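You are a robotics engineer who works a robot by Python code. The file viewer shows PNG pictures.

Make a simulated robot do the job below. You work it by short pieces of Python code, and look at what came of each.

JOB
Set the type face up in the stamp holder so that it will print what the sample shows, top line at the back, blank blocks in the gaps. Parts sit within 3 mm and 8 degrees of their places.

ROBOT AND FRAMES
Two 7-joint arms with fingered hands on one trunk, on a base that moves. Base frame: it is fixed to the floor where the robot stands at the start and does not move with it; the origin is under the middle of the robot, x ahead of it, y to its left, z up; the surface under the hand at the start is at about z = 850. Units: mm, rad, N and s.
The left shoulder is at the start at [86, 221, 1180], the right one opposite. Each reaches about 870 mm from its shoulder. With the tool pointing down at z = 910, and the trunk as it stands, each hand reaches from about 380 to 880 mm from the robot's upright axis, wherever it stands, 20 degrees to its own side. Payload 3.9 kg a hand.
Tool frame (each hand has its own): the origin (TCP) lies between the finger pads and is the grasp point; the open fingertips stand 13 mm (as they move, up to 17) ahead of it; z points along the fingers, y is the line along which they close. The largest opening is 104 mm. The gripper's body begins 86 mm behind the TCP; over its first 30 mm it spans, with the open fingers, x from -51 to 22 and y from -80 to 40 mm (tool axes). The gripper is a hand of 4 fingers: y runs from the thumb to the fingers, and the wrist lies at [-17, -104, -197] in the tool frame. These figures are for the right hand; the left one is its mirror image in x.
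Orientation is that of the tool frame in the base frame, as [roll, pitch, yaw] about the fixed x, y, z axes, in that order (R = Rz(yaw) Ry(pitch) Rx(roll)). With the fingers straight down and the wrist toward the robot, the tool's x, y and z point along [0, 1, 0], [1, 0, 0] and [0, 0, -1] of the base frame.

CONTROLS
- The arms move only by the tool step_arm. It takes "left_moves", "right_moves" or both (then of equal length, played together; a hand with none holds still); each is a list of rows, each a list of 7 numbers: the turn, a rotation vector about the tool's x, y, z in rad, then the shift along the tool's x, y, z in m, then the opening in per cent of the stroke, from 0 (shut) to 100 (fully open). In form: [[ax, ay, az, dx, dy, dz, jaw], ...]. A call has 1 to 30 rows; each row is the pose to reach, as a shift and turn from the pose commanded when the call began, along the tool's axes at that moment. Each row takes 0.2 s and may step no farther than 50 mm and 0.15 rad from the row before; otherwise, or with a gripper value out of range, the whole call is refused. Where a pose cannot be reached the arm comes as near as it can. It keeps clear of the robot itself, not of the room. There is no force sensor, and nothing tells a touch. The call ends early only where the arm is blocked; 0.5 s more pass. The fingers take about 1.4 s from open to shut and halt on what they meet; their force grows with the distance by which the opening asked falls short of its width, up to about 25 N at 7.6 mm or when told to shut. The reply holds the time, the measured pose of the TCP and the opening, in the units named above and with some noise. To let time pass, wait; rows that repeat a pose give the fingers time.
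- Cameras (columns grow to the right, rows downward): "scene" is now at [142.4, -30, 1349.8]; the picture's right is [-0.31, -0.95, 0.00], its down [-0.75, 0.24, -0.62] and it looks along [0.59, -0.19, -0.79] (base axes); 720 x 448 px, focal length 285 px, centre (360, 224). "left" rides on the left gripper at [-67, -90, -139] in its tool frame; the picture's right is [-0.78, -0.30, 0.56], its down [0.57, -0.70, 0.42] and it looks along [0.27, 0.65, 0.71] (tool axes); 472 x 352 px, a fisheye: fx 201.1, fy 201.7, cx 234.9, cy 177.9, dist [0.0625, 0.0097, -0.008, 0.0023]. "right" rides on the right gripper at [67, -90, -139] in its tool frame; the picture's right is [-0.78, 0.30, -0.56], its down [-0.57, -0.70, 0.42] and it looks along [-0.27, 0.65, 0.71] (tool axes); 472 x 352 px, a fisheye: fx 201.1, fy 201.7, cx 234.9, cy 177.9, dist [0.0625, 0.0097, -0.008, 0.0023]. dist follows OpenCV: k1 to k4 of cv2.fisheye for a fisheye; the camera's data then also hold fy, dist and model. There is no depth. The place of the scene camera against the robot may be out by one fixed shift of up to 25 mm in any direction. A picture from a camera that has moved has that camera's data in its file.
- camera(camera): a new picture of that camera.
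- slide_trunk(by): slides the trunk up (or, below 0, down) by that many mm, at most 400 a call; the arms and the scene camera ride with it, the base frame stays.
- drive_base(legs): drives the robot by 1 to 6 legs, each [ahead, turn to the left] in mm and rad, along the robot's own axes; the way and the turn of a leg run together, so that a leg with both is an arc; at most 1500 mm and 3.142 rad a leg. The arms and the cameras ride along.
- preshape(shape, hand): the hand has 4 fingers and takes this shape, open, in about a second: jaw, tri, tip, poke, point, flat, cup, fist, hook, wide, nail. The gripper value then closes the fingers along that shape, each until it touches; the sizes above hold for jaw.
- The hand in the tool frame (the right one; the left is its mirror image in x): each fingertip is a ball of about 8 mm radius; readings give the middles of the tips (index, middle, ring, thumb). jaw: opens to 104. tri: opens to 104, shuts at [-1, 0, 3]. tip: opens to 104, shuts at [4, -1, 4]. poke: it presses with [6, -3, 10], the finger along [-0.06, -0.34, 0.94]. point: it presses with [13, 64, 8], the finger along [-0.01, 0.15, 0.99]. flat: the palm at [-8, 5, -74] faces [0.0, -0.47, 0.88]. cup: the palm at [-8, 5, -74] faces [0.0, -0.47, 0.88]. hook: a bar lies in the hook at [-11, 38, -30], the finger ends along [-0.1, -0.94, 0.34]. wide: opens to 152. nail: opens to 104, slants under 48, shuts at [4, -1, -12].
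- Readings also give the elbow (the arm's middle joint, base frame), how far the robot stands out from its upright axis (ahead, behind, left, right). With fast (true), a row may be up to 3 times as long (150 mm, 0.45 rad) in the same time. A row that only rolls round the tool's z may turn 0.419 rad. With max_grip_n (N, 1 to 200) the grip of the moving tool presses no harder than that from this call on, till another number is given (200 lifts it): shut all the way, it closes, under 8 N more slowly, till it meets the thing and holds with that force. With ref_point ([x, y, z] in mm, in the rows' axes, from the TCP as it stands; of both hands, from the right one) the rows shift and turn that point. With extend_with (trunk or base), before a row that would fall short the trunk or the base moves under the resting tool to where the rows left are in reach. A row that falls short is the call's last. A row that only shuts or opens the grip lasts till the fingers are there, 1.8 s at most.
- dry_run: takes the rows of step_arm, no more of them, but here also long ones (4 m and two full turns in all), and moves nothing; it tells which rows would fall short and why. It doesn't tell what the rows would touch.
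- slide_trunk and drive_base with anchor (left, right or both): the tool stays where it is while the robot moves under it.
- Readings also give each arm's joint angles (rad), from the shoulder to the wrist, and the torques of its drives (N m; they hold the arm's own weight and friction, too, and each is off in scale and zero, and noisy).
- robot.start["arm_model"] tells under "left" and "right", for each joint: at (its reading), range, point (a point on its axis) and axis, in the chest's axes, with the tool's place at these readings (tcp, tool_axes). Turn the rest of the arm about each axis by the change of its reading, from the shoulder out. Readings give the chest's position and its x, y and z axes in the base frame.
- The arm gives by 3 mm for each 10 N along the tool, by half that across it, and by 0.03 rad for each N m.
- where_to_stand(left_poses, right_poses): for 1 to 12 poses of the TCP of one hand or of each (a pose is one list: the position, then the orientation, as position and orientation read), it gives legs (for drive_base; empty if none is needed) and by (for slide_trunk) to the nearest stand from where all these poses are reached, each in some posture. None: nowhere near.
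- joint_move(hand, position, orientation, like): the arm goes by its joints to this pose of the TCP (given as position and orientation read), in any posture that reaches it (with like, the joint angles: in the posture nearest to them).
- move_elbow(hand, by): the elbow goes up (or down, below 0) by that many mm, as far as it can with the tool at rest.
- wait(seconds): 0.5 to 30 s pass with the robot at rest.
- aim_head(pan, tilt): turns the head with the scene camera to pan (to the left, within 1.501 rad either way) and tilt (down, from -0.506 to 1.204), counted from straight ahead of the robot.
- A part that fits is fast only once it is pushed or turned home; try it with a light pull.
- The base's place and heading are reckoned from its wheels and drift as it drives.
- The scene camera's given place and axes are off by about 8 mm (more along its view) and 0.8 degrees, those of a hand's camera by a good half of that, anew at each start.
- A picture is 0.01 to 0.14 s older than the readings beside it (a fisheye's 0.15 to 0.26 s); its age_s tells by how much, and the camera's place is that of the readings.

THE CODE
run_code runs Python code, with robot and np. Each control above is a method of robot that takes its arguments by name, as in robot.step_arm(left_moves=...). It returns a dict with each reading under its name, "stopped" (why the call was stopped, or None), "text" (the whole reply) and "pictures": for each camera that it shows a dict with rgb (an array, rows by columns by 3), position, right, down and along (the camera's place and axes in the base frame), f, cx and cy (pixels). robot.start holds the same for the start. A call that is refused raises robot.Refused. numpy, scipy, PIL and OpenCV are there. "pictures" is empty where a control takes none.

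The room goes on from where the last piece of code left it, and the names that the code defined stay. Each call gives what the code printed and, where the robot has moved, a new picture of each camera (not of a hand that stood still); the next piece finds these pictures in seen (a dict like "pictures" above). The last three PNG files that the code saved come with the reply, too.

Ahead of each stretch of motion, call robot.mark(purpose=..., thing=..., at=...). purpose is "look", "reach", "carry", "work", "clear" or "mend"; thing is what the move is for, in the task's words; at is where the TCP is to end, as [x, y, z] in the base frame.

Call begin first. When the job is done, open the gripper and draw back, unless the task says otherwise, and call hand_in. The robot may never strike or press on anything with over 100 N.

Request:
begin()

```text
The code runs in /workdir/runs/start0.
time: 0.0
left_position: [559.3, 237.2, 1179.7]
left_orientation: [3.139, 0.0, 1.571]
left_finger_gap: 103.9
left_shape: jaw
left_fingertips: [[-12.3, 59.2, 3.2], [11.2, 60.5, 3.6], [34.9, 59.9, -0.9], [0.5, -59.5, 1.6]]
left_joint angles: [0.901, 0.859, -0.15, 2.065, 0.932, -2.009, 0.737]
left_joint torques: [14.23, 6.31, 6.26, 1.72, -0.75, 0.5, 0.06]
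left_elbow: [300.1, 402.3, 1100.7]
right_position: [466.7, -281.3, 1085.0]
right_orientation: [3.14, 0.0, 1.57]
right_finger_gap: 103.7
right_shape: jaw
right_fingertips: [[11.9, 58.8, 3.5], [-10.8, 59.9, 3.9], [-34.5, 58.5, -0.7], [-0.5, -59.8, 1.3]]
right_joint angles: [0.367, 0.791, 0.131, 2.461, 0.845, -2.007, 0.648]
right_joint torques: [10.2, 6.12, 5.13, 2.23, -0.97, 0.62, 0.11]
right_elbow: [194.5, -423.2, 997.9]
trunk travel left (down, up): [-625.0, 315.0]
robot x, y, heading: [-0.5, 0.7, -0.0]
stands out: [636.0, 235.0, 481.0, 502.0]
chest position: [0.0, 0.2, 1172.0]
chest axes: [[1.0, 0.0, -0.0002], [0.0, 1.0, 0.0], [0.0002, 0.0, 1.0]]
head pan, tilt: [-0.314, 0.908]
at 0 s; pictures: scene, right, left
```

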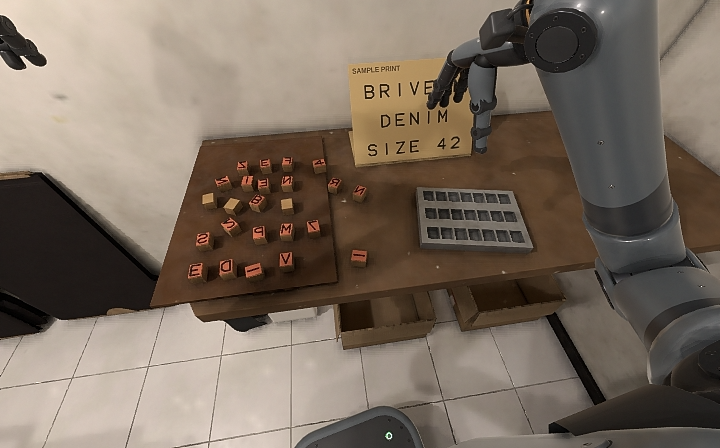

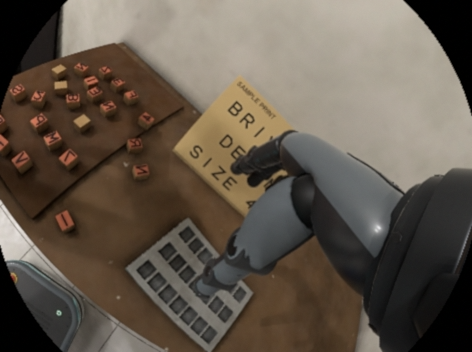

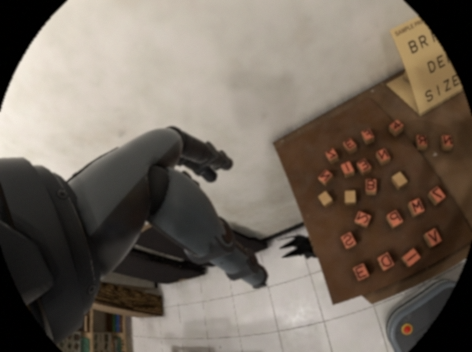

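```python
import cv2
from PIL import Image
print(robot.start.keys())
P=robot.start['pictures']
for k,v in P.items():
    print(k,{a:b for a,b in v.items() if a!='rgb'}, v['rgb'].shape)
print(robot.start['arm_model'])
def up(rgb,box,s,name):
    x0,y0,x1,y1=box
    im=cv2.resize(np.ascontiguousarray(rgb[y0:y1,x0:x1]),None,fx=s,fy=s,interpolation=cv2.INTER_CUBIC)
    Image.fromarray(im).save(name)
up(P['scene']['rgb'],(170,140,390,300),6,'a.png')
up(P['scene']['rgb'],(330,40,560,270),5,'b.png')
```

```text
dict_keys(['stopped', 'text', 'time', 'left_position', 'left_orientation', 'left_finger_gap', 'left_shape', 'left_fingertips', 'left_joint angles', 'left_joint torques', 'left_elbow', 'right_position', 'right_orientation', 'right_finger_gap', 'right_shape', 'right_fingertips', 'right_joint angles', 'right_joint torques', 'right_elbow', 'trunk travel left (down, up)', 'robot x, y, heading', 'stands out', 'chest position', 'chest axes', 'head pan, tilt', 'pictures', 'arm_model'])
scene {'position': array([ 142.4,  -30. , 1349.8]), 'right': array([-0.3096, -0.9509,  0.    ]), 'down': array([-0.7492,  0.2439, -0.6158]), 'along': array([ 0.5855, -0.1907, -0.7879]), 'f': 284.7, 'cx': 360.0, 'cy': 224.0, 'age_s': 0.049} (448, 720, 3)
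right {'position': array([ 378.2, -215.7, 1225.3]), 'right': array([ 0.2969, -0.7757,  0.5568]), 'down': array([-0.7009, -0.5731, -0.4247]), 'along': array([ 0.6485, -0.2643, -0.7139]), 'f': 201.1, 'cx': 234.9, 'cy': 177.9, 'fy': 201.7, 'dist': array([ 0.0625,  0.0097, -0.008 ,  0.0023]), 'model': 'fisheye', 'age_s': 0.16} (352, 472, 3)
left {'position': array([ 469.1,  169.7, 1319.6]), 'right': array([-0.297 , -0.7761, -0.5563]), 'down': array([-0.7015,  0.5726, -0.4243]), 'along': array([ 0.6478,  0.2643, -0.7144]), 'f': 201.1, 'cx': 234.9, 'cy': 177.9, 'fy': 201.7, 'dist': array([ 0.0625,  0.0097, -0.008 ,  0.0023]), 'model': 'fisheye', 'age_s': 0.245} (352, 472, 3)
{'left': {'at': [0.90129, 0.858, -0.14923, 2.0642, 0.93166, -2.00975, 0.7374], 'range': [[-1.15192, 2.96706], [-0.40143, 2.56563], [-2.56563, 2.56563], [0.03491, 2.51327], [-2.86234, 2.86234], [-2.00713, 2.00713], [-3.00197, 3.00197]], 'point': [[69.8, 153.6, 0.1], [85.9, 220.8, 7.5], [143.6, 278.1, -22.5], [298.4, 402.0, -73.0], [355.9, 348.3, 8.1], [453.7, 252.8, 205.1], [486.8, 252.8, 161.2]], 'axis': [[0.0001, -0.9553, -0.2955], [0.6204, -0.2317, 0.7493], [-0.6653, -0.6614, 0.3463], [0.3184, -0.6709, -0.6697], [-0.2796, 0.6086, -0.7426], [-0.537, -0.7403, -0.4045], [-0.6017, 0.0, 0.7987]], 'slides': [False, False, False, False, False, False, False], 'tcp': [558.1, 236.0, 8.6], 'tool_axes': [[-0.0001, 1.0, 0.0], [1.0, 0.0001, -0.0002], [-0.0002, 0.0, -1.0]]}, 'right': {'at': [0.36582, 0.79081, 0.1316, 2.46057, 0.84474, -2.00713, 0.64664], 'range': [[-1.15192, 2.96706], [-0.40143, 2.56563], [-2.56563, 2.56563], [0.03491, 2.51327], [-2.86234, 2.86234], [-2.00713, 2.00713], [-3.00197, 3.00197]], 'point': [[69.8, -153.5, 0.1], [77.1, -222.6, 1.4], [104.5, -282.8, -54.8], [195.3, -422.9, -173.1], [257.5, -376.1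, -91.0], [362.1, -298.6, 110.4], [395.2, -298.6, 66.5]], 'axis': [[-0.0001, -0.9553, 0.2955], [-0.9337, -0.1057, -0.342], [0.3157, -0.6937, -0.6475], [-0.2898, -0.7202, 0.6303], [0.3235, 0.5461, 0.7727], [0.4812, -0.7981, 0.3625], [0.6017, -0.0001, -0.7988]], 'slides': [False, False, False, False, False, False, False], 'tcp': [466.5, -281.9, -86.2], 'tool_axes': [[0.0001, 1.0, 0.0], [1.0, -0.0001, -0.0002], [-0.0002, 0.0, -1.0]]}}
at 0 s; pictures: a.png, b.png
```

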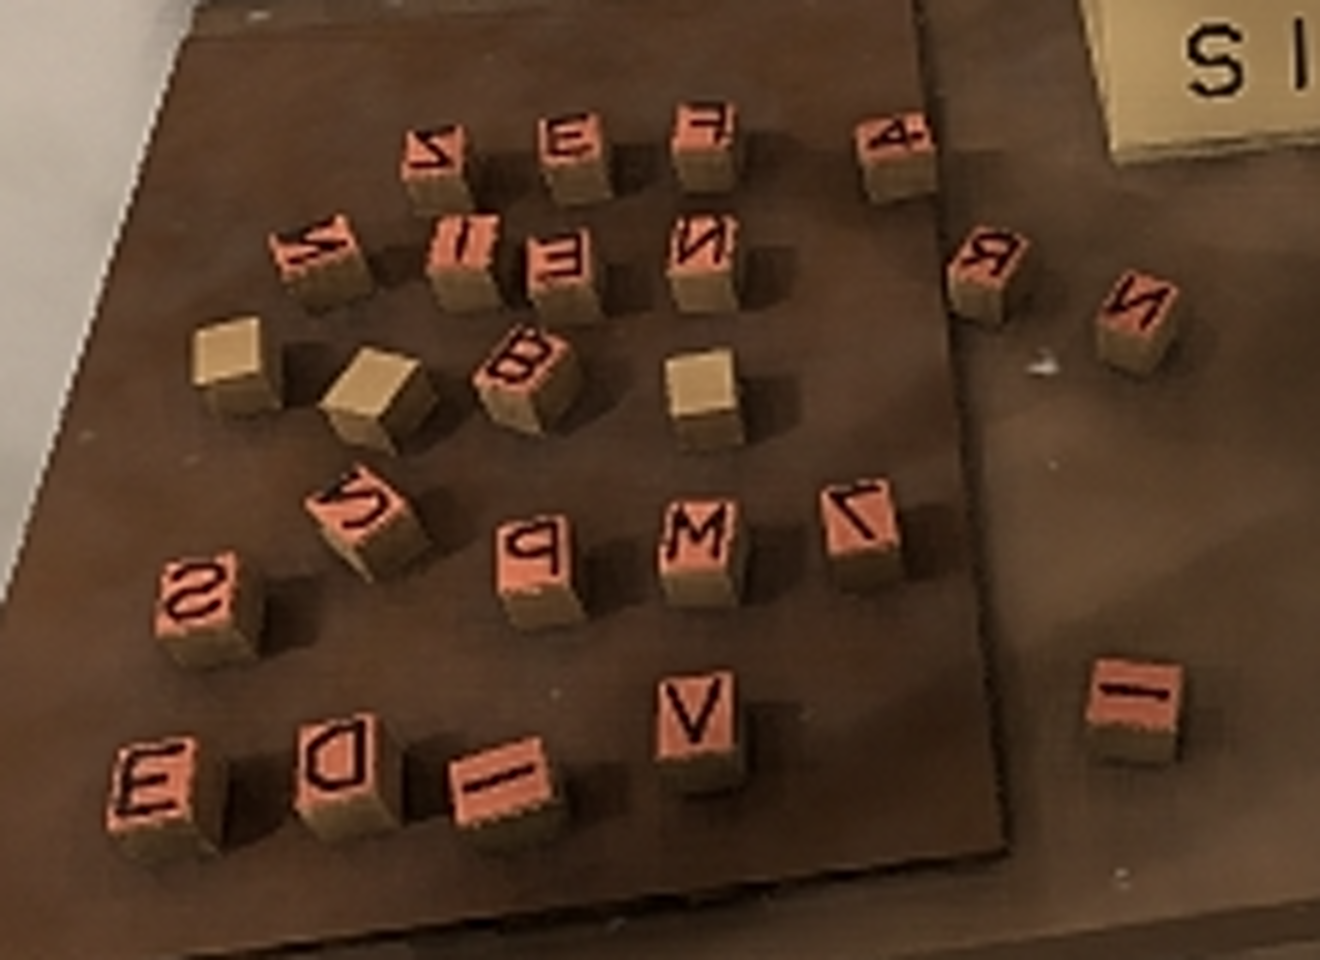

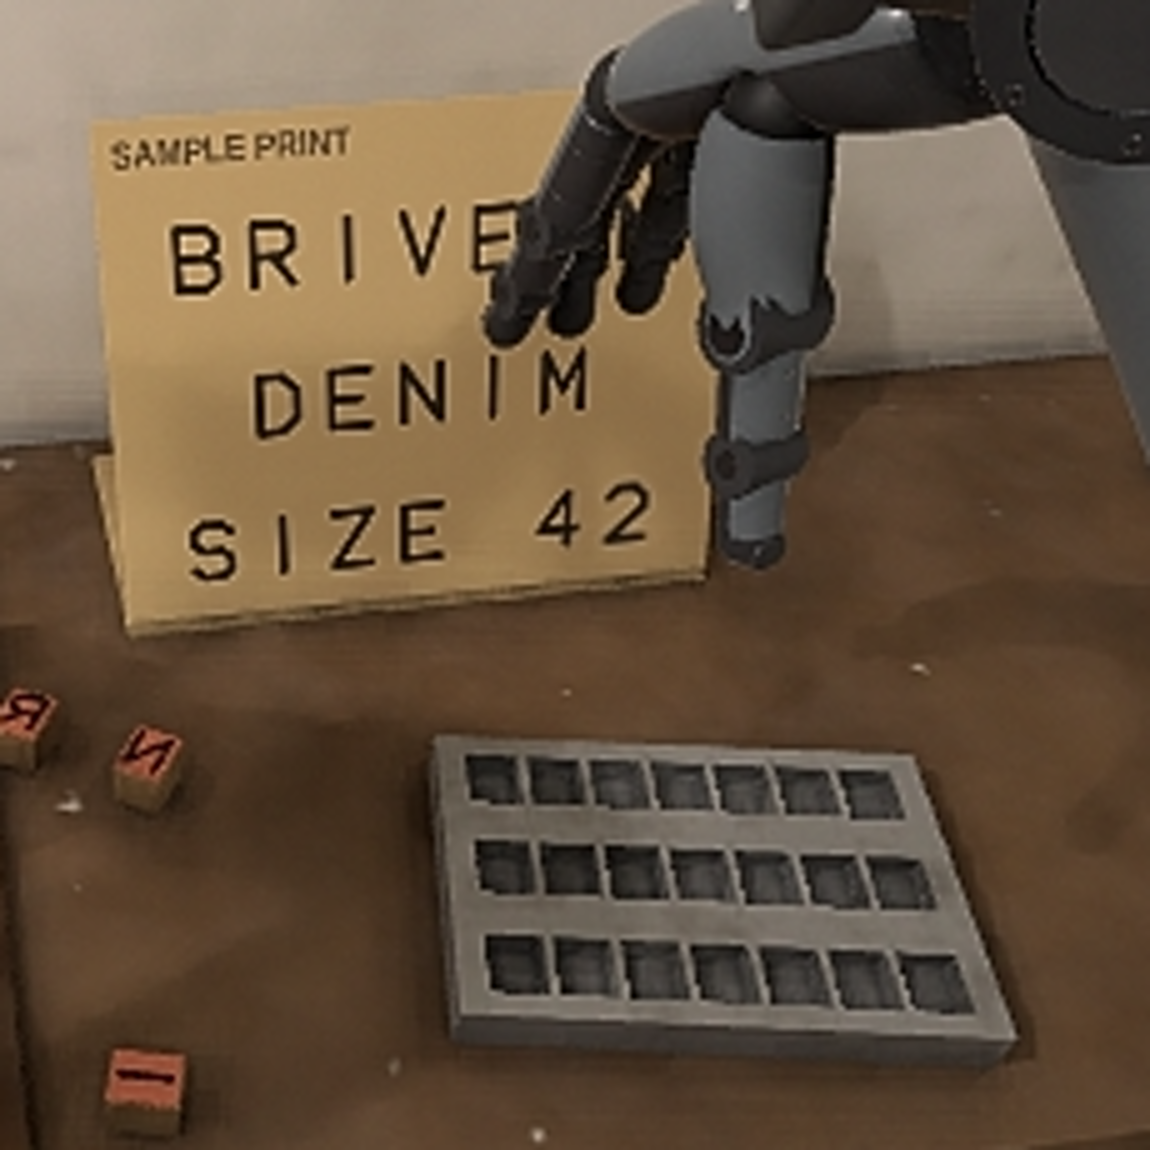

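```python
from scipy.spatial.transform import Rotation as Rot
from scipy.optimize import least_squares
def camR(c): return np.array([c['right'],c['down'],c['along']],float)
def proj(c,X):
    X=np.asarray(X,float); p=(X-c['position'])@camR(c).T
    if c.get('model')=='fisheye':
        r=np.hypot(p[...,0],p[...,1]); th=np.arctan2(r,p[...,2]); k=c['dist']
        td=th*(1+k[0]*th**2+k[1]*th**4+k[2]*th**6+k[3]*th**8); s=td/np.maximum(r,1e-9)
        return np.stack([c['cx']+c['f']*p[...,0]*s,c['cy']+c['fy']*p[...,1]*s],-1)
    return np.stack([c['cx']+c['f']*p[...,0]/p[...,2],c['cy']+c['f']*p[...,1]/p[...,2]],-1)
def ray(c,uv):
    uv=np.asarray(uv,float)
    if c.get('model')=='fisheye':
        x=(uv[...,0]-c['cx'])/c['f']; y=(uv[...,1]-c['cy'])/c['fy']; td=np.hypot(x,y); th=td.copy(); k=c['dist']
        for _ in range(20):
            th=td/(1+k[0]*th**2+k[1]*th**4+k[2]*th**6+k[3]*th**8)
        s=np.sin(th)/np.maximum(td,1e-9); d=np.stack([x*s,y*s,np.cos(th)],-1)
    else:
        d=np.stack([(uv[...,0]-c['cx'])/c['f'],(uv[...,1]-c['cy'])/c['f'],np.ones(uv.shape[:-1])],-1)
    d=d@camR(c); return d/np.linalg.norm(d,axis=-1,keepdims=True)
def hit(c,uv,z):
    d=ray(c,uv); t=(z-c['position'][2])/d[...,2]; return c['position']+d*t[...,None]
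def ortho(c,z,xr,yr,s=3,img=None):
    xs=np.arange(xr[1],xr[0],-1/s); ys=np.arange(yr[1],yr[0],-1/s)
    X,Y=np.meshgrid(xs,ys,indexing='ij'); uv=proj(c,np.stack([X,Y,np.full_like(X,z)],-1)).astype(np.float32)
    im=c['rgb'] if img is None else img
    return cv2.remap(im,uv[...,0],uv[...,1],cv2.INTER_CUBIC)
def save(im,name): Image.fromarray(np.clip(im,0,255).astype(np.uint8)).save(name)
def snap(name,n=6):
    L=[robot.camera(camera=name) for _ in range(n)]
    ps=[l['pictures'][name] for l in L]
    c=dict(ps[-1]); c['rgb']=np.mean([p['rgb'].astype(np.float32) for p in ps],0).astype(np.float32)
    for k in ('position','right','down','along'): c[k]=np.mean([p[k] for p in ps],0)
    c['spread']=np.std([p['position'] for p in ps],0)
    return c,L
S0,L=snap('scene'); print(L[-1]['text'], L[-1].keys(), S0['spread'])
R0,L=snap('right'); print(L[-1]['text'], R0['spread'])
L0,L=snap('left')
for c,n in ((S0,'a.png'),(R0,'b.png'),(L0,'c.png')):
    save(ortho(c,875,(300,750),(-450,250),2)*1.3,n)
```

```text
taken dict_keys(['stopped', 'text', 'taken', 'pictures']) [0. 0. 0.]
taken [0.00000000e+00 2.84217094e-14 0.00000000e+00]
at 0 s; pictures: a.png, b.png, c.png
```

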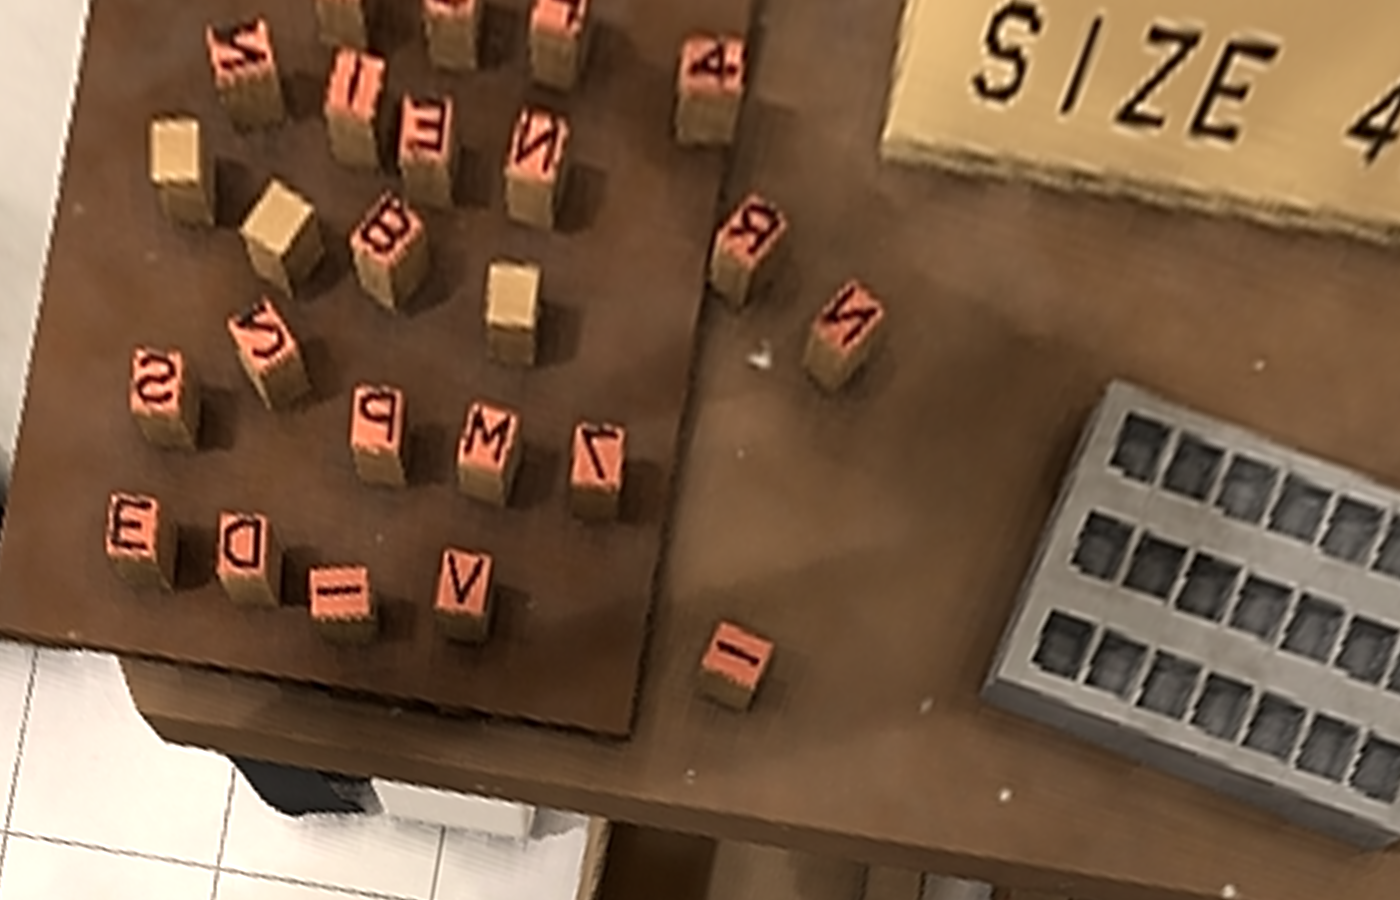

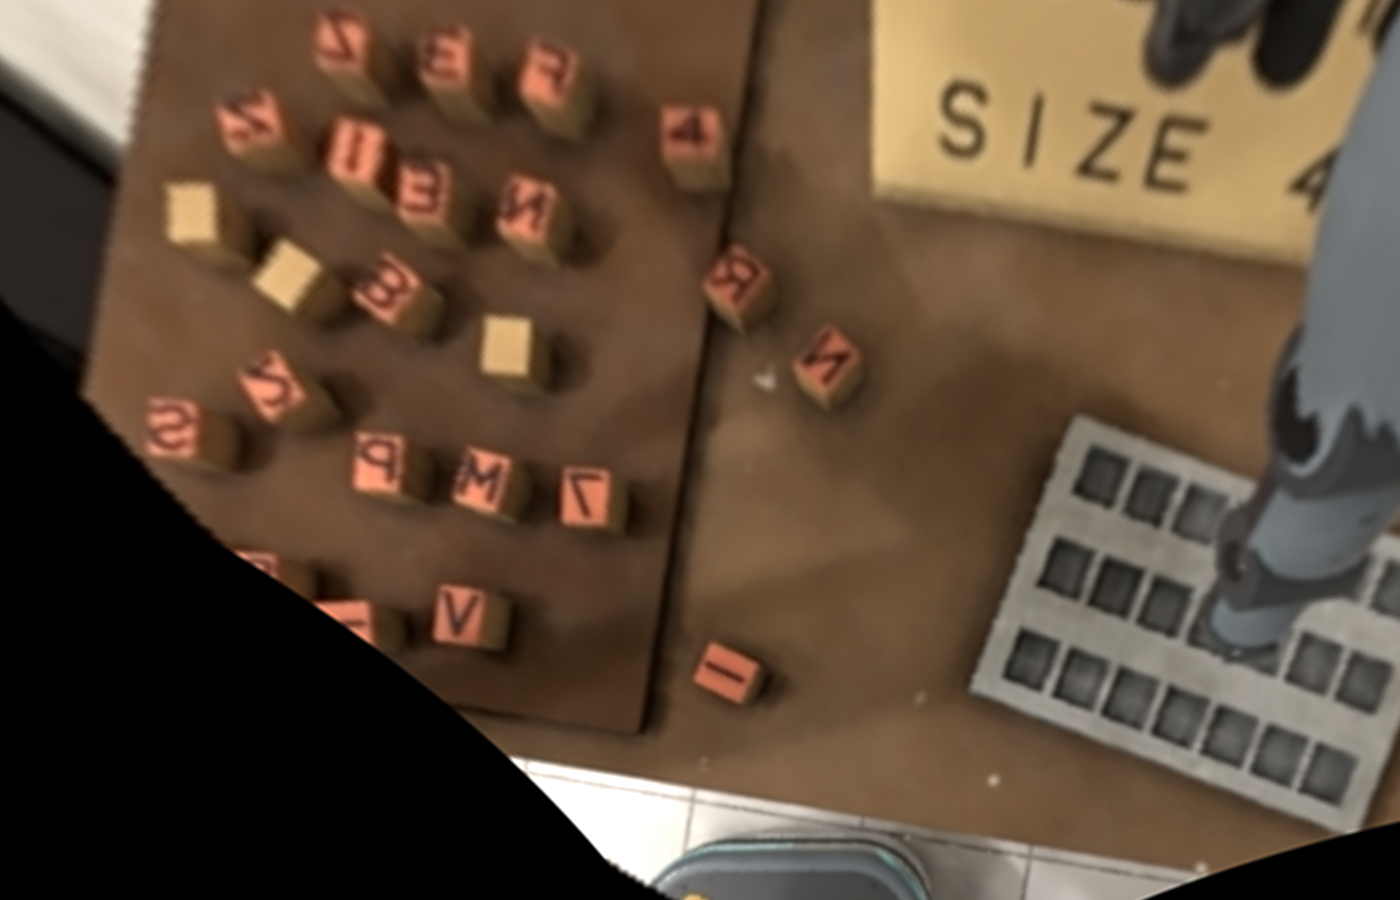

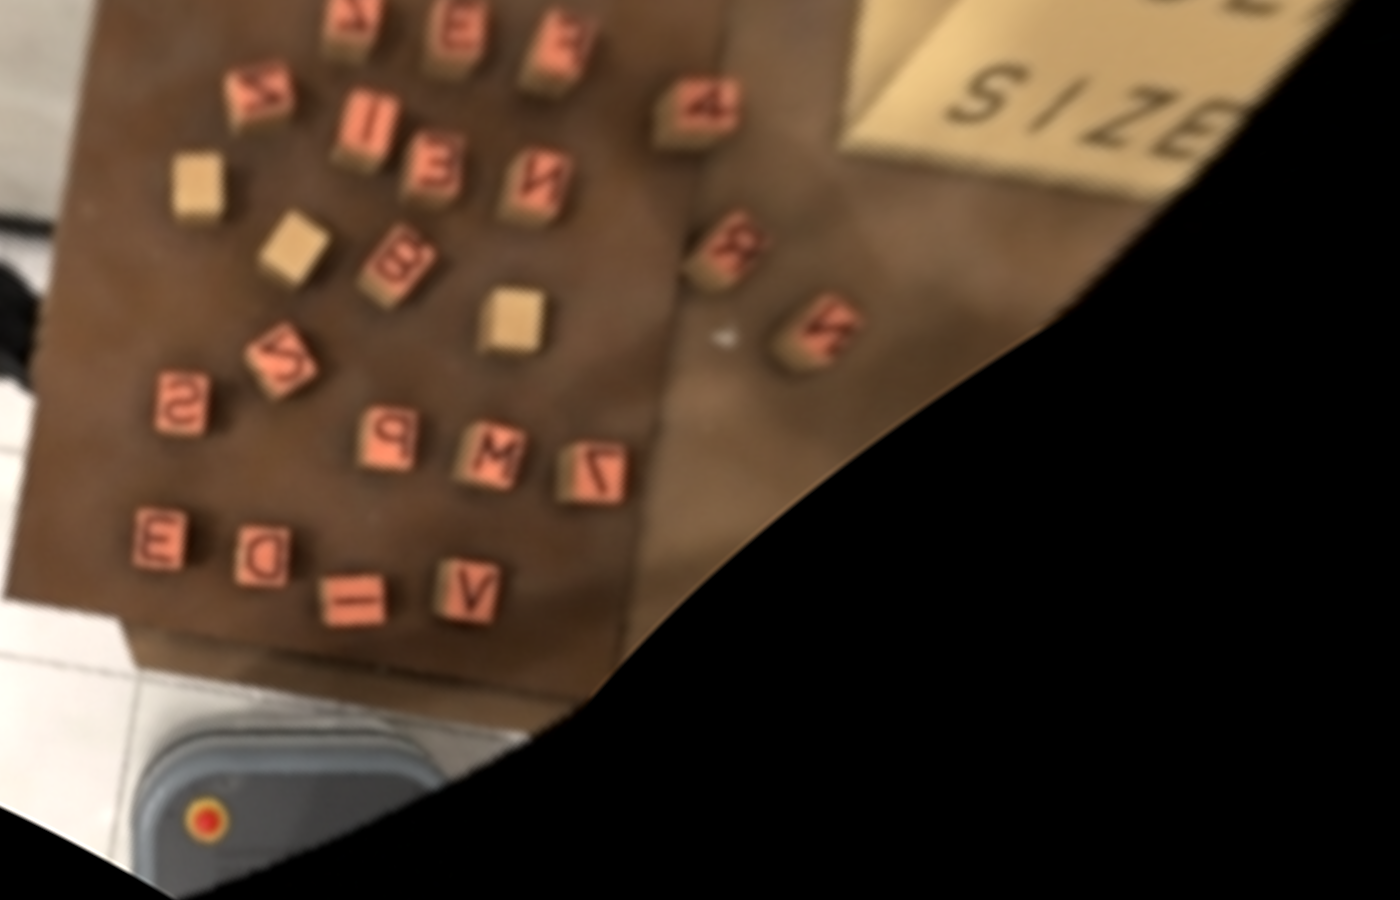

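```python
import time, os
print(os.cpu_count())
names=['Z','E1','F','4','N1','I1','E2','N2','R','N3','b1','b2','B','b3','2','S','P','M','7','E3','D','I2','V','I3']
# centres picked in the ortho views (z=875, 2px/mm)
oS={'4':(712,63),'N1':(240,45),'I1':(355,80),'E2':(426,125),'N2':(538,142),'R':(753,228),'N3':(848,315),'b1':(174,150),'b2':(279,220),'B':(388,230),'b3':(513,294),'2':(262,332),'S':(157,378),'P':(378,415),'M':(490,436),'7':(599,453),'E3':(133,522),'D':(243,542),'I2':(339,591),'V':(466,578),'I3':(738,655)}
oR={'Z':(340,40),'E1':(444,55),'F':(549,72),'4':(691,129),'N1':(248,121),'I1':(355,146),'E2':(423,188),'N2':(526,204),'R':(735,277),'N3':(826,358),'b1':(191,211),'b2':(287,275),'B':(384,287),'b3':(507,346),'2':(271,386),'S':(171,426),'P':(378,463),'M':(480,482),'7':(585,496),'V':(458,614),'I3':(727,674)}
oL={'4':(710,103),'N1':(259,90),'I1':(370,121),'E2':(437,163),'N2':(542,180),'R':(736,245),'N3':(829,326),'b1':(197,182),'b2':(296,247),'B':(402,260),'b3':(518,319),'2':(283,360),'S':(183,403),'P':(393,438),'M':(497,456),'7':(601,473),'E3':(161,539),'D':(264,556),'I2':(355,600),'V':(473,592)}
def o2w(p,z=875): return np.array([750-p[1]/2,250-p[0]/2,z])
def tri(obs):
    A=np.zeros((3,3));b=np.zeros(3)
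    for c,uv in obs:
        d=ray(c,np.array(uv,float)); M=np.eye(3)-np.outer(d,d); A+=M; b+=M@c['position']
    return np.linalg.solve(A,b)
for n in names:
    if n in oR and n in oL:
        obs=[(R0,proj(R0,o2w(oR[n]))),(L0,proj(L0,o2w(oL[n])))]
        X=tri(obs); print(n,X.round(1),[ (proj(c,X)-uv).round(1) for c,uv in obs], (proj(S0,X)-proj(S0,o2w(oS[n]))).round(1))
up(np.clip(R0['rgb']*1.3,0,255).astype(np.uint8),(0,40,280,352),4,'a.png')
up(np.clip(L0['rgb']*1.3,0,255).astype(np.uint8),(280,0,472,300),4,'b.png')
```

```text
2
4 [689.1 -97.9 880. ] [array([ 2.3, -1.7]), array([0.9, 2.5])] [-0.8  6.5]
N1 [695.  123.3 879.1] [array([ 2.5, -1.7]), array([1. , 2.9])] [2.7 7.3]
I1 [680.1  68.7 880.4] [array([ 2.3, -1.5]), array([0.9, 2.6])] [1.9 6.3]
E2 [659.9  35.5 879.5] [array([ 2.3, -1.6]), array([0.9, 2.6])] [1.4 6.3]
N2 [651.5 -15.9 879.9] [array([ 2.3, -1.6]), array([0.9, 2.6])] [0.1 6.5]
R [ 622.4 -117.2  870.2] [array([ 2.6, -2. ]), array([1. , 2.8])] [-2.2  6.1]
N3 [ 581.3 -163.8  870.4] [array([ 2.8, -2.2]), array([1.2, 2.9])] [-2.7  5.7]
b1 [651.1 153.5 876.8] [array([ 2.5, -1.6]), array([0.9, 2.8])] [4.1 5.9]
b2 [618.6 104.6 877.6] [array([ 2.6, -1.7]), array([1., 3.])] [2.8 5.5]
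B [610.6  53.3 881.2] [array([ 2.9, -1.9]), array([1.2, 3.2])] [1.5 5.5]
b3 [583.1  -5.3 877.4] [array([ 2.8, -2. ]), array([1.2, 3. ])] [0.7 5.8]
2 [562.4 110.9 878.7] [array([ 2.8, -1.8]), array([1.1, 3.1])] [3.8 5.7]
S [541.7 160.1 878.8] [array([ 2.6, -1.5]), array([0.9, 2.9])] [5.1 5. ]
P [523.6  56.7 879.7] [array([ 3., -2.]), array([1.3, 3.2])] [2.5 5.2]
M [514.3   5.7 880.4] [array([ 3.2, -2.3]), array([1.4, 3.4])] [0.5 5.1]
7 [506.8 -45.9 879.9] [array([ 2.9, -2.2]), array([1.3, 3. ])] [-0.3  5.1]
V [448.1  16.6 879.9] [array([ 3., -2.]), array([1.3, 3. ])] [0.8 4.1]
at 0 s; pictures: a.png, b.png
```

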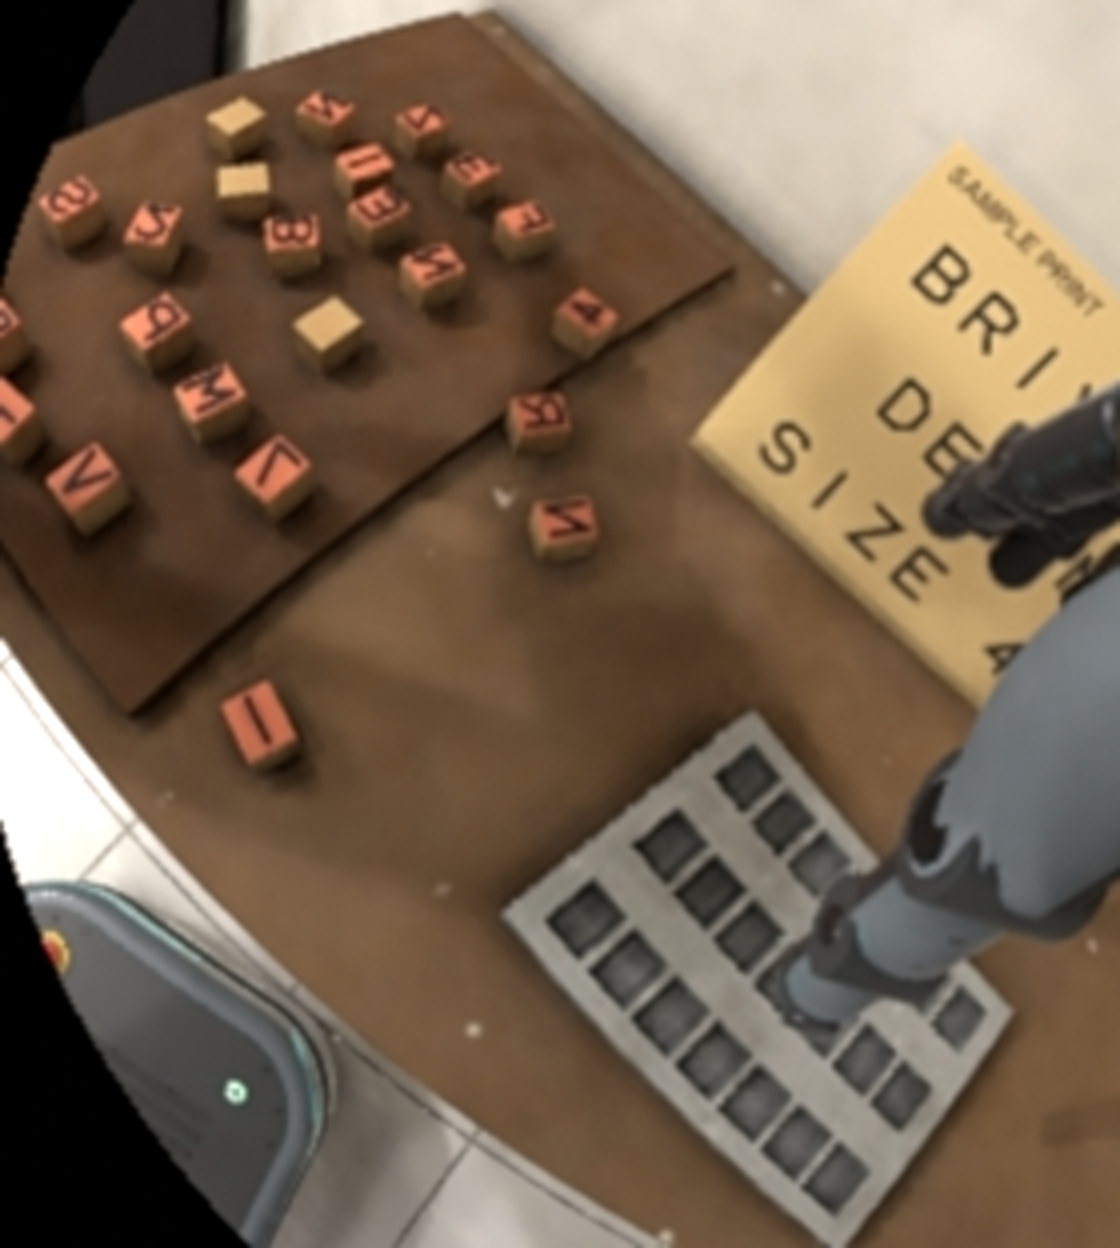

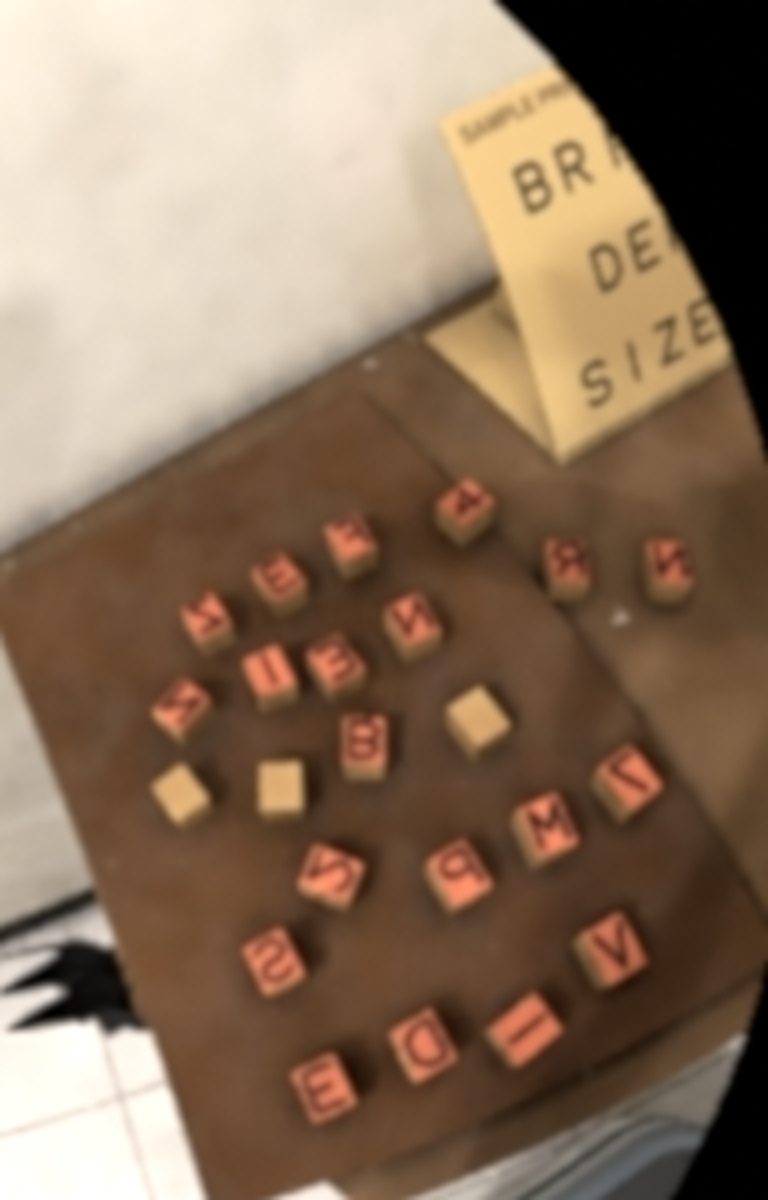

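```python
AM=robot.start['arm_model']
def fk(q,side='right',chest=np.array([0,0,1172.]),full=False):
    m=AM[side]; T=np.eye(4); pts=[]; axs=[]
    for i in range(7):
        a=np.array(m['axis'][i]); a/=np.linalg.norm(a); p=np.array(m['point'][i])
        pts.append(T[:3,:3]@p+T[:3,3]+chest); axs.append(T[:3,:3]@a)
        Rm=Rot.from_rotvec(a*(q[i]-m['at'][i])).as_matrix(); A=np.eye(4); A[:3,:3]=Rm; A[:3,3]=p-Rm@p; T=T@A
    p=T[:3,:3]@np.array(m['tcp'])+T[:3,3]+chest; Rm=T[:3,:3]@np.array(m['tool_axes']).T
    return (p,Rm,np.array(pts),np.array(axs)) if full else (p,Rm)
def Rh(h): return Rot.from_euler('xyz',[np.pi,0,np.pi/2+np.radians(h)]).as_matrix()
def ik(p,Rm,q0,side='right',chest=np.array([0,0,1172.]),mar=0.03,it=60):
    rg=np.array(AM[side]['range']); q=np.clip(np.array(q0,float),rg[:,0]+mar,rg[:,1]-mar)
    for _ in range(it):
        pp,RR,pts,axs=fk(q,side,chest,True)
        e=np.r_[(p-pp)/300,Rot.from_matrix(Rm@RR.T).as_rotvec()]
        if np.linalg.norm(e)<5e-4: break
        J=np.r_[np.cross(axs,pp-pts).T/300,axs.T]
        w=np.ones(7)
        for k in range(3):
            Jw=J*w; dq=Jw.T@np.linalg.solve(Jw@Jw.T+0.003*np.eye(6),e)
            bad=((q<=rg[:,0]+mar+1e-6)&(dq<0))|((q>=rg[:,1]-mar-1e-6)&(dq>0))
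            if not bad.any(): break
            w[bad]=0
        dq*=min(1,0.3/np.abs(dq).max()); q=np.clip(q+dq,rg[:,0]+mar,rg[:,1]-mar)
    return q,np.linalg.norm(e)
q0=np.array(robot.start['right_joint angles'])
tests={'holderC':(400,-380,885),'holderNearL':(425,-280,885),'holderNearR':(360,-430,885),'holderFarR':(450,-475,885),'Z':(725,78,880),'N1':(695,123,880),'b1':(651,153,880),'4':(689,-98,880),'2':(562,111,880),'E3':(475,170,880),'I2':(445,75,880),'I3':(415,-115,872)}
for n,p in tests.items():
    p=np.array(p,float); ok={}
    qq,e=ik(p,Rh(0),q0)
    for sg in (1,-1):
        q=qq.copy()
        for h in range(0,200,10):
            q,e=ik(p,Rh(sg*h),q); ok[sg*h]=e<2e-3
    print(n,[h for h in sorted(ok) if ok[h]][:1],[h for h in sorted(ok) if ok[h]][-1:],sum(ok.values()),qq.round(2))
```

```text
holderC [-190] [190] 34 [-0.33  0.35  0.29  2.45  0.51 -1.52  0.02]
holderNearL [-190] [190] 30 [-0.22  0.2  -0.05  2.48  0.14 -1.6   0.14]
holderNearR [-190] [190] 36 [-0.3   0.18  0.54  2.45  0.59 -1.63 -0.24]
holderFarR [-190] [190] 39 [-0.22  0.63  0.41  2.13  0.78 -1.39 -0.02]
Z [-30] [60] 10 [ 1.16  0.06 -0.95  0.86  0.44 -1.17  1.02]
N1 [-30] [70] 11 [ 1.17 -0.   -1.    0.89  0.42 -1.23  1.11]
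b1 [-40] [80] 13 [ 1.13 -0.01 -1.04  1.04  0.37 -1.33  1.21]
4 [-90] [100] 20 [ 0.77  0.46 -0.71  1.5   0.38 -1.32  0.83]
2 [-50] [140] 20 [ 0.89  0.19 -1.07  1.59  0.25 -1.58  1.3 ]
code4:24: RuntimeWarning: divide by zero encountered in scalar divide
  dq*=min(1,0.3/np.abs(dq).max()); q=np.clip(q+dq,rg[:,0]+mar,rg[:,1]-mar)
E3 [-80] [170] 24 [ 0.85  0.04 -1.18  1.66  0.16 -1.74  1.43]
I2 [-40] [190] 24 [ 0.57  0.23 -1.11  2.01 -0.01 -1.82  1.27]
I3 [-70] [190] 27 [-0.07  0.37 -0.68  2.42 -0.19 -1.64  0.71]
at 0 s; pictures: none, as the robot has not moved
```

```python
LOG=[]
def show(r,keys=('time','right_position','right_orientation','right_finger_gap','right_fingertips','right_joint angles','chest position','stopped')):
    print({k:r.get(k) for k in keys})
robot.mark(purpose='reach',thing='type block B',at=[467,-281,1085])
r=robot.preshape(shape='tri',hand='right'); show(r); LOG.append(r)
S1,_=snap('scene'); R1,_=snap('right')
print(R1['position'],R0['position'],S1['position'])
up(np.clip(S1['rgb']*1.2,0,255).astype(np.uint8),(330,0,560,200),5,'a.png')
up(np.clip(R1['rgb']*1.2,0,255).astype(np.uint8),(120,60,400,352),4,'b.png')
```

```text
{'time': 0.9, 'right_position': [466.7, -281.3, 1085.0], 'right_orientation': [3.14, 0.0, 1.57], 'right_finger_gap': 103.9, 'right_fingertips': [[11.9, 58.8, 3.5], [-10.8, 59.9, 3.9], [-30.0, -7.0, -50.8], [-0.5, -59.8, 1.3]], 'right_joint angles': [0.367, 0.791, 0.131, 2.461, 0.845, -2.007, 0.648], 'chest position': [0.0, 0.2, 1172.0], 'stopped': None}
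[ 378.2 -215.7 1225.3] [ 378.2 -215.7 1225.3] [ 142.4  -30.  1349.8]
at 1 s; pictures: scene, a.png, b.png
```

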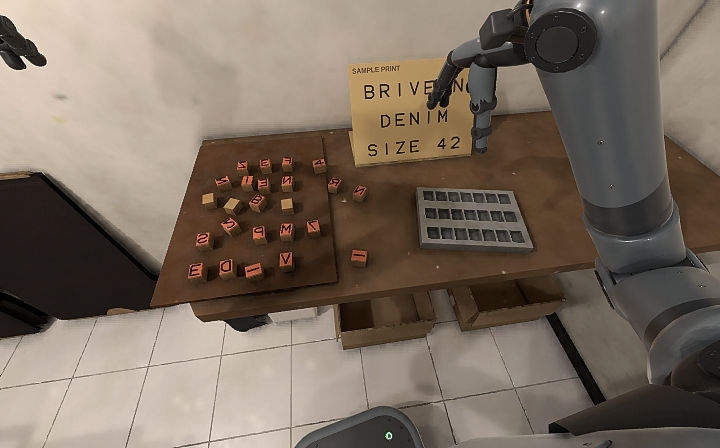

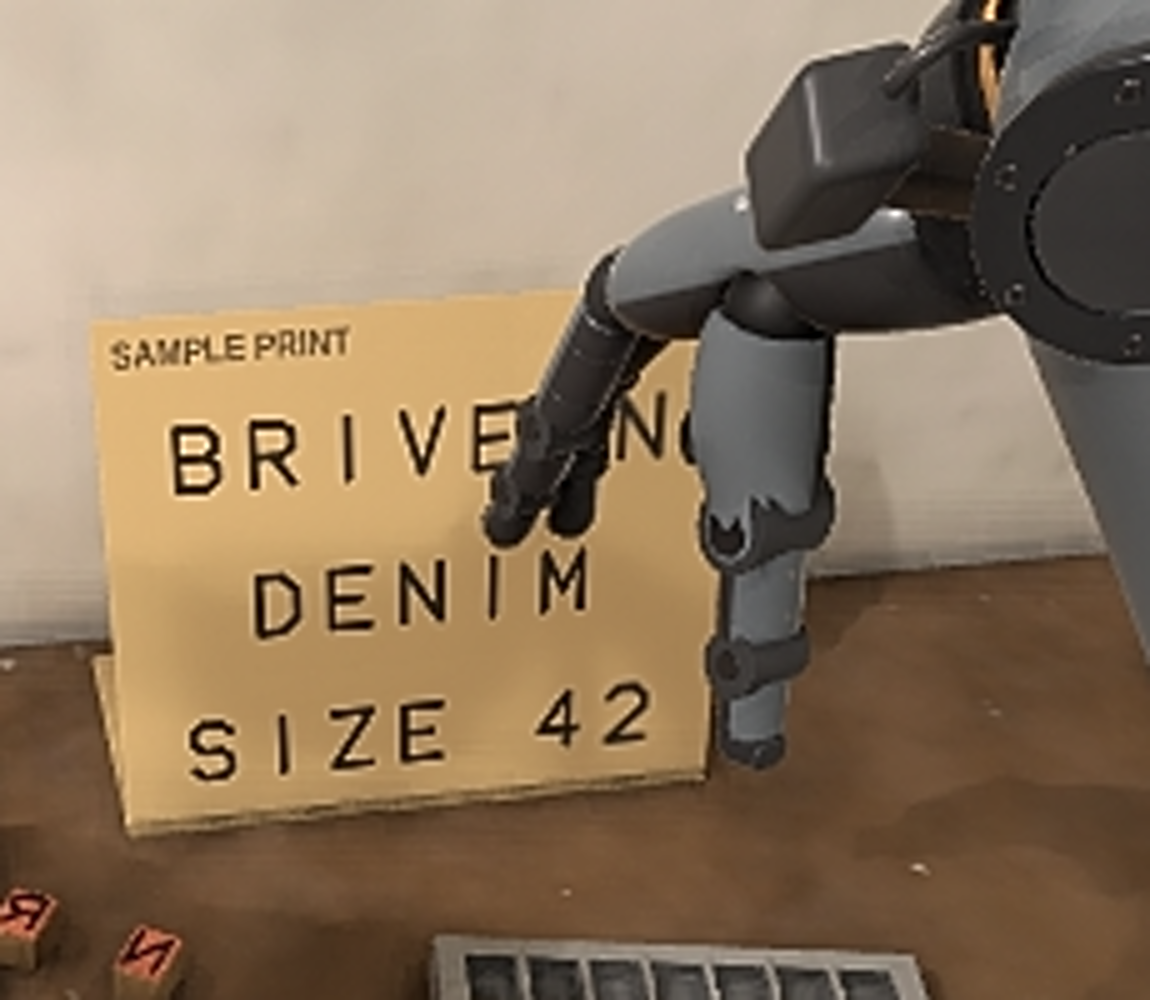

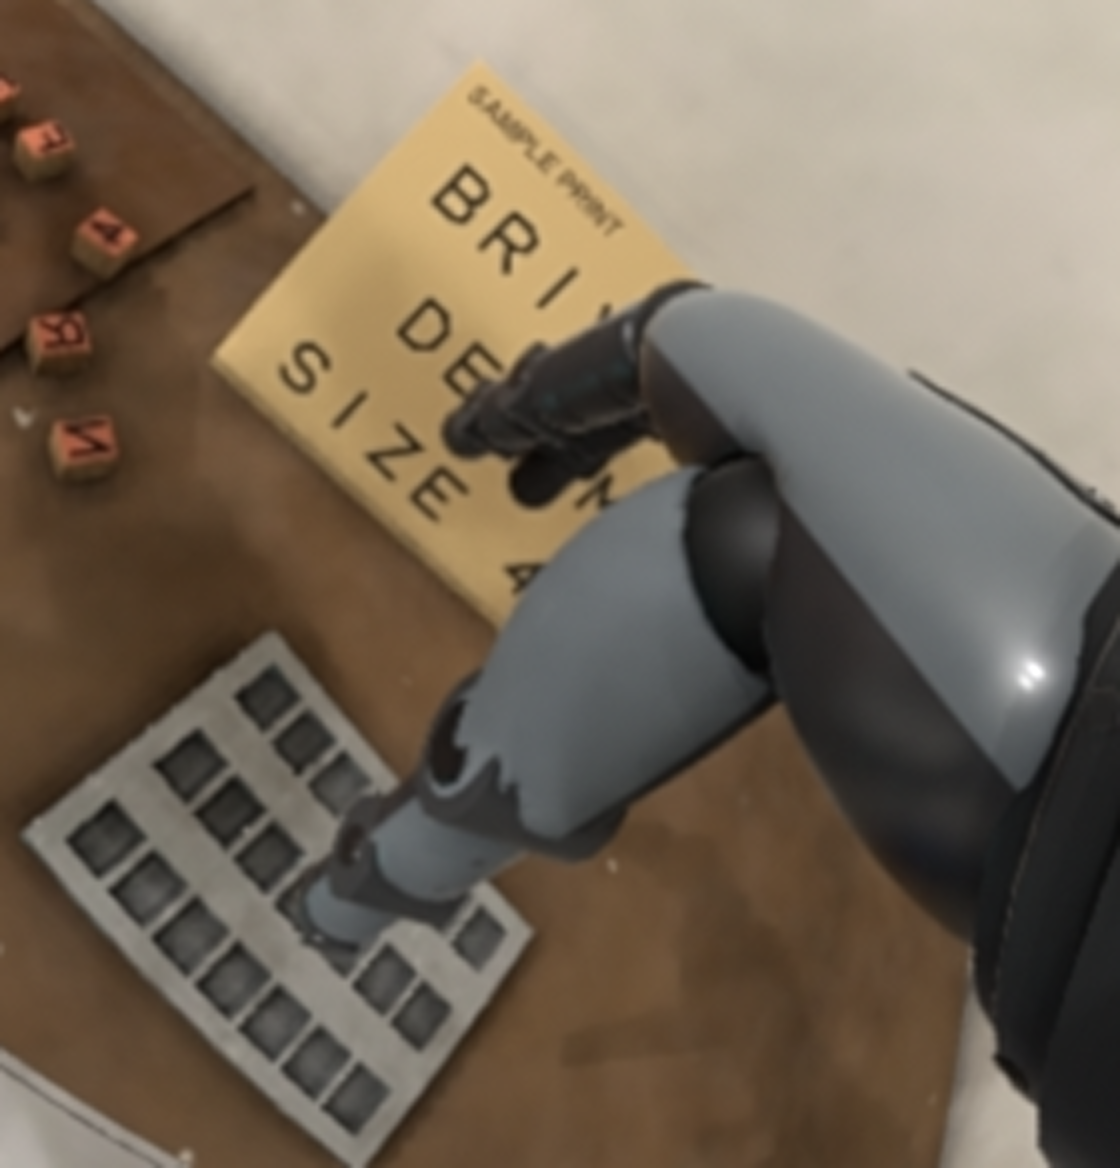

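```python
def grid(im,xr,yr,s,step=20):
    im=np.clip(im,0,255).astype(np.uint8).copy()
    for x in range(int(np.ceil(xr[0]/step))*step,int(xr[1]),step):
        v=int((xr[1]-x)*s); cv2.line(im,(0,v),(8,v),(0,255,255),1); cv2.putText(im,str(x),(10,v+4),0,0.4,(0,255,255),1)
    for y in range(int(np.ceil(yr[0]/step))*step,int(yr[1]),step):
        u=int((yr[1]-y)*s); cv2.line(im,(u,0),(u,8),(0,255,255),1); cv2.putText(im,str(y),(u-14,20),0,0.4,(0,255,255),1)
    return im
xr,yr=(310,580),(-540,-220)
save(grid(ortho(S0,868,xr,yr,4)*1.4,xr,yr,4),'a.png'); save(grid(ortho(R0,868,xr,yr,4)*1.4,xr,yr,4),'b.png')
```

```text
at 1 s; pictures: a.png, b.png
```

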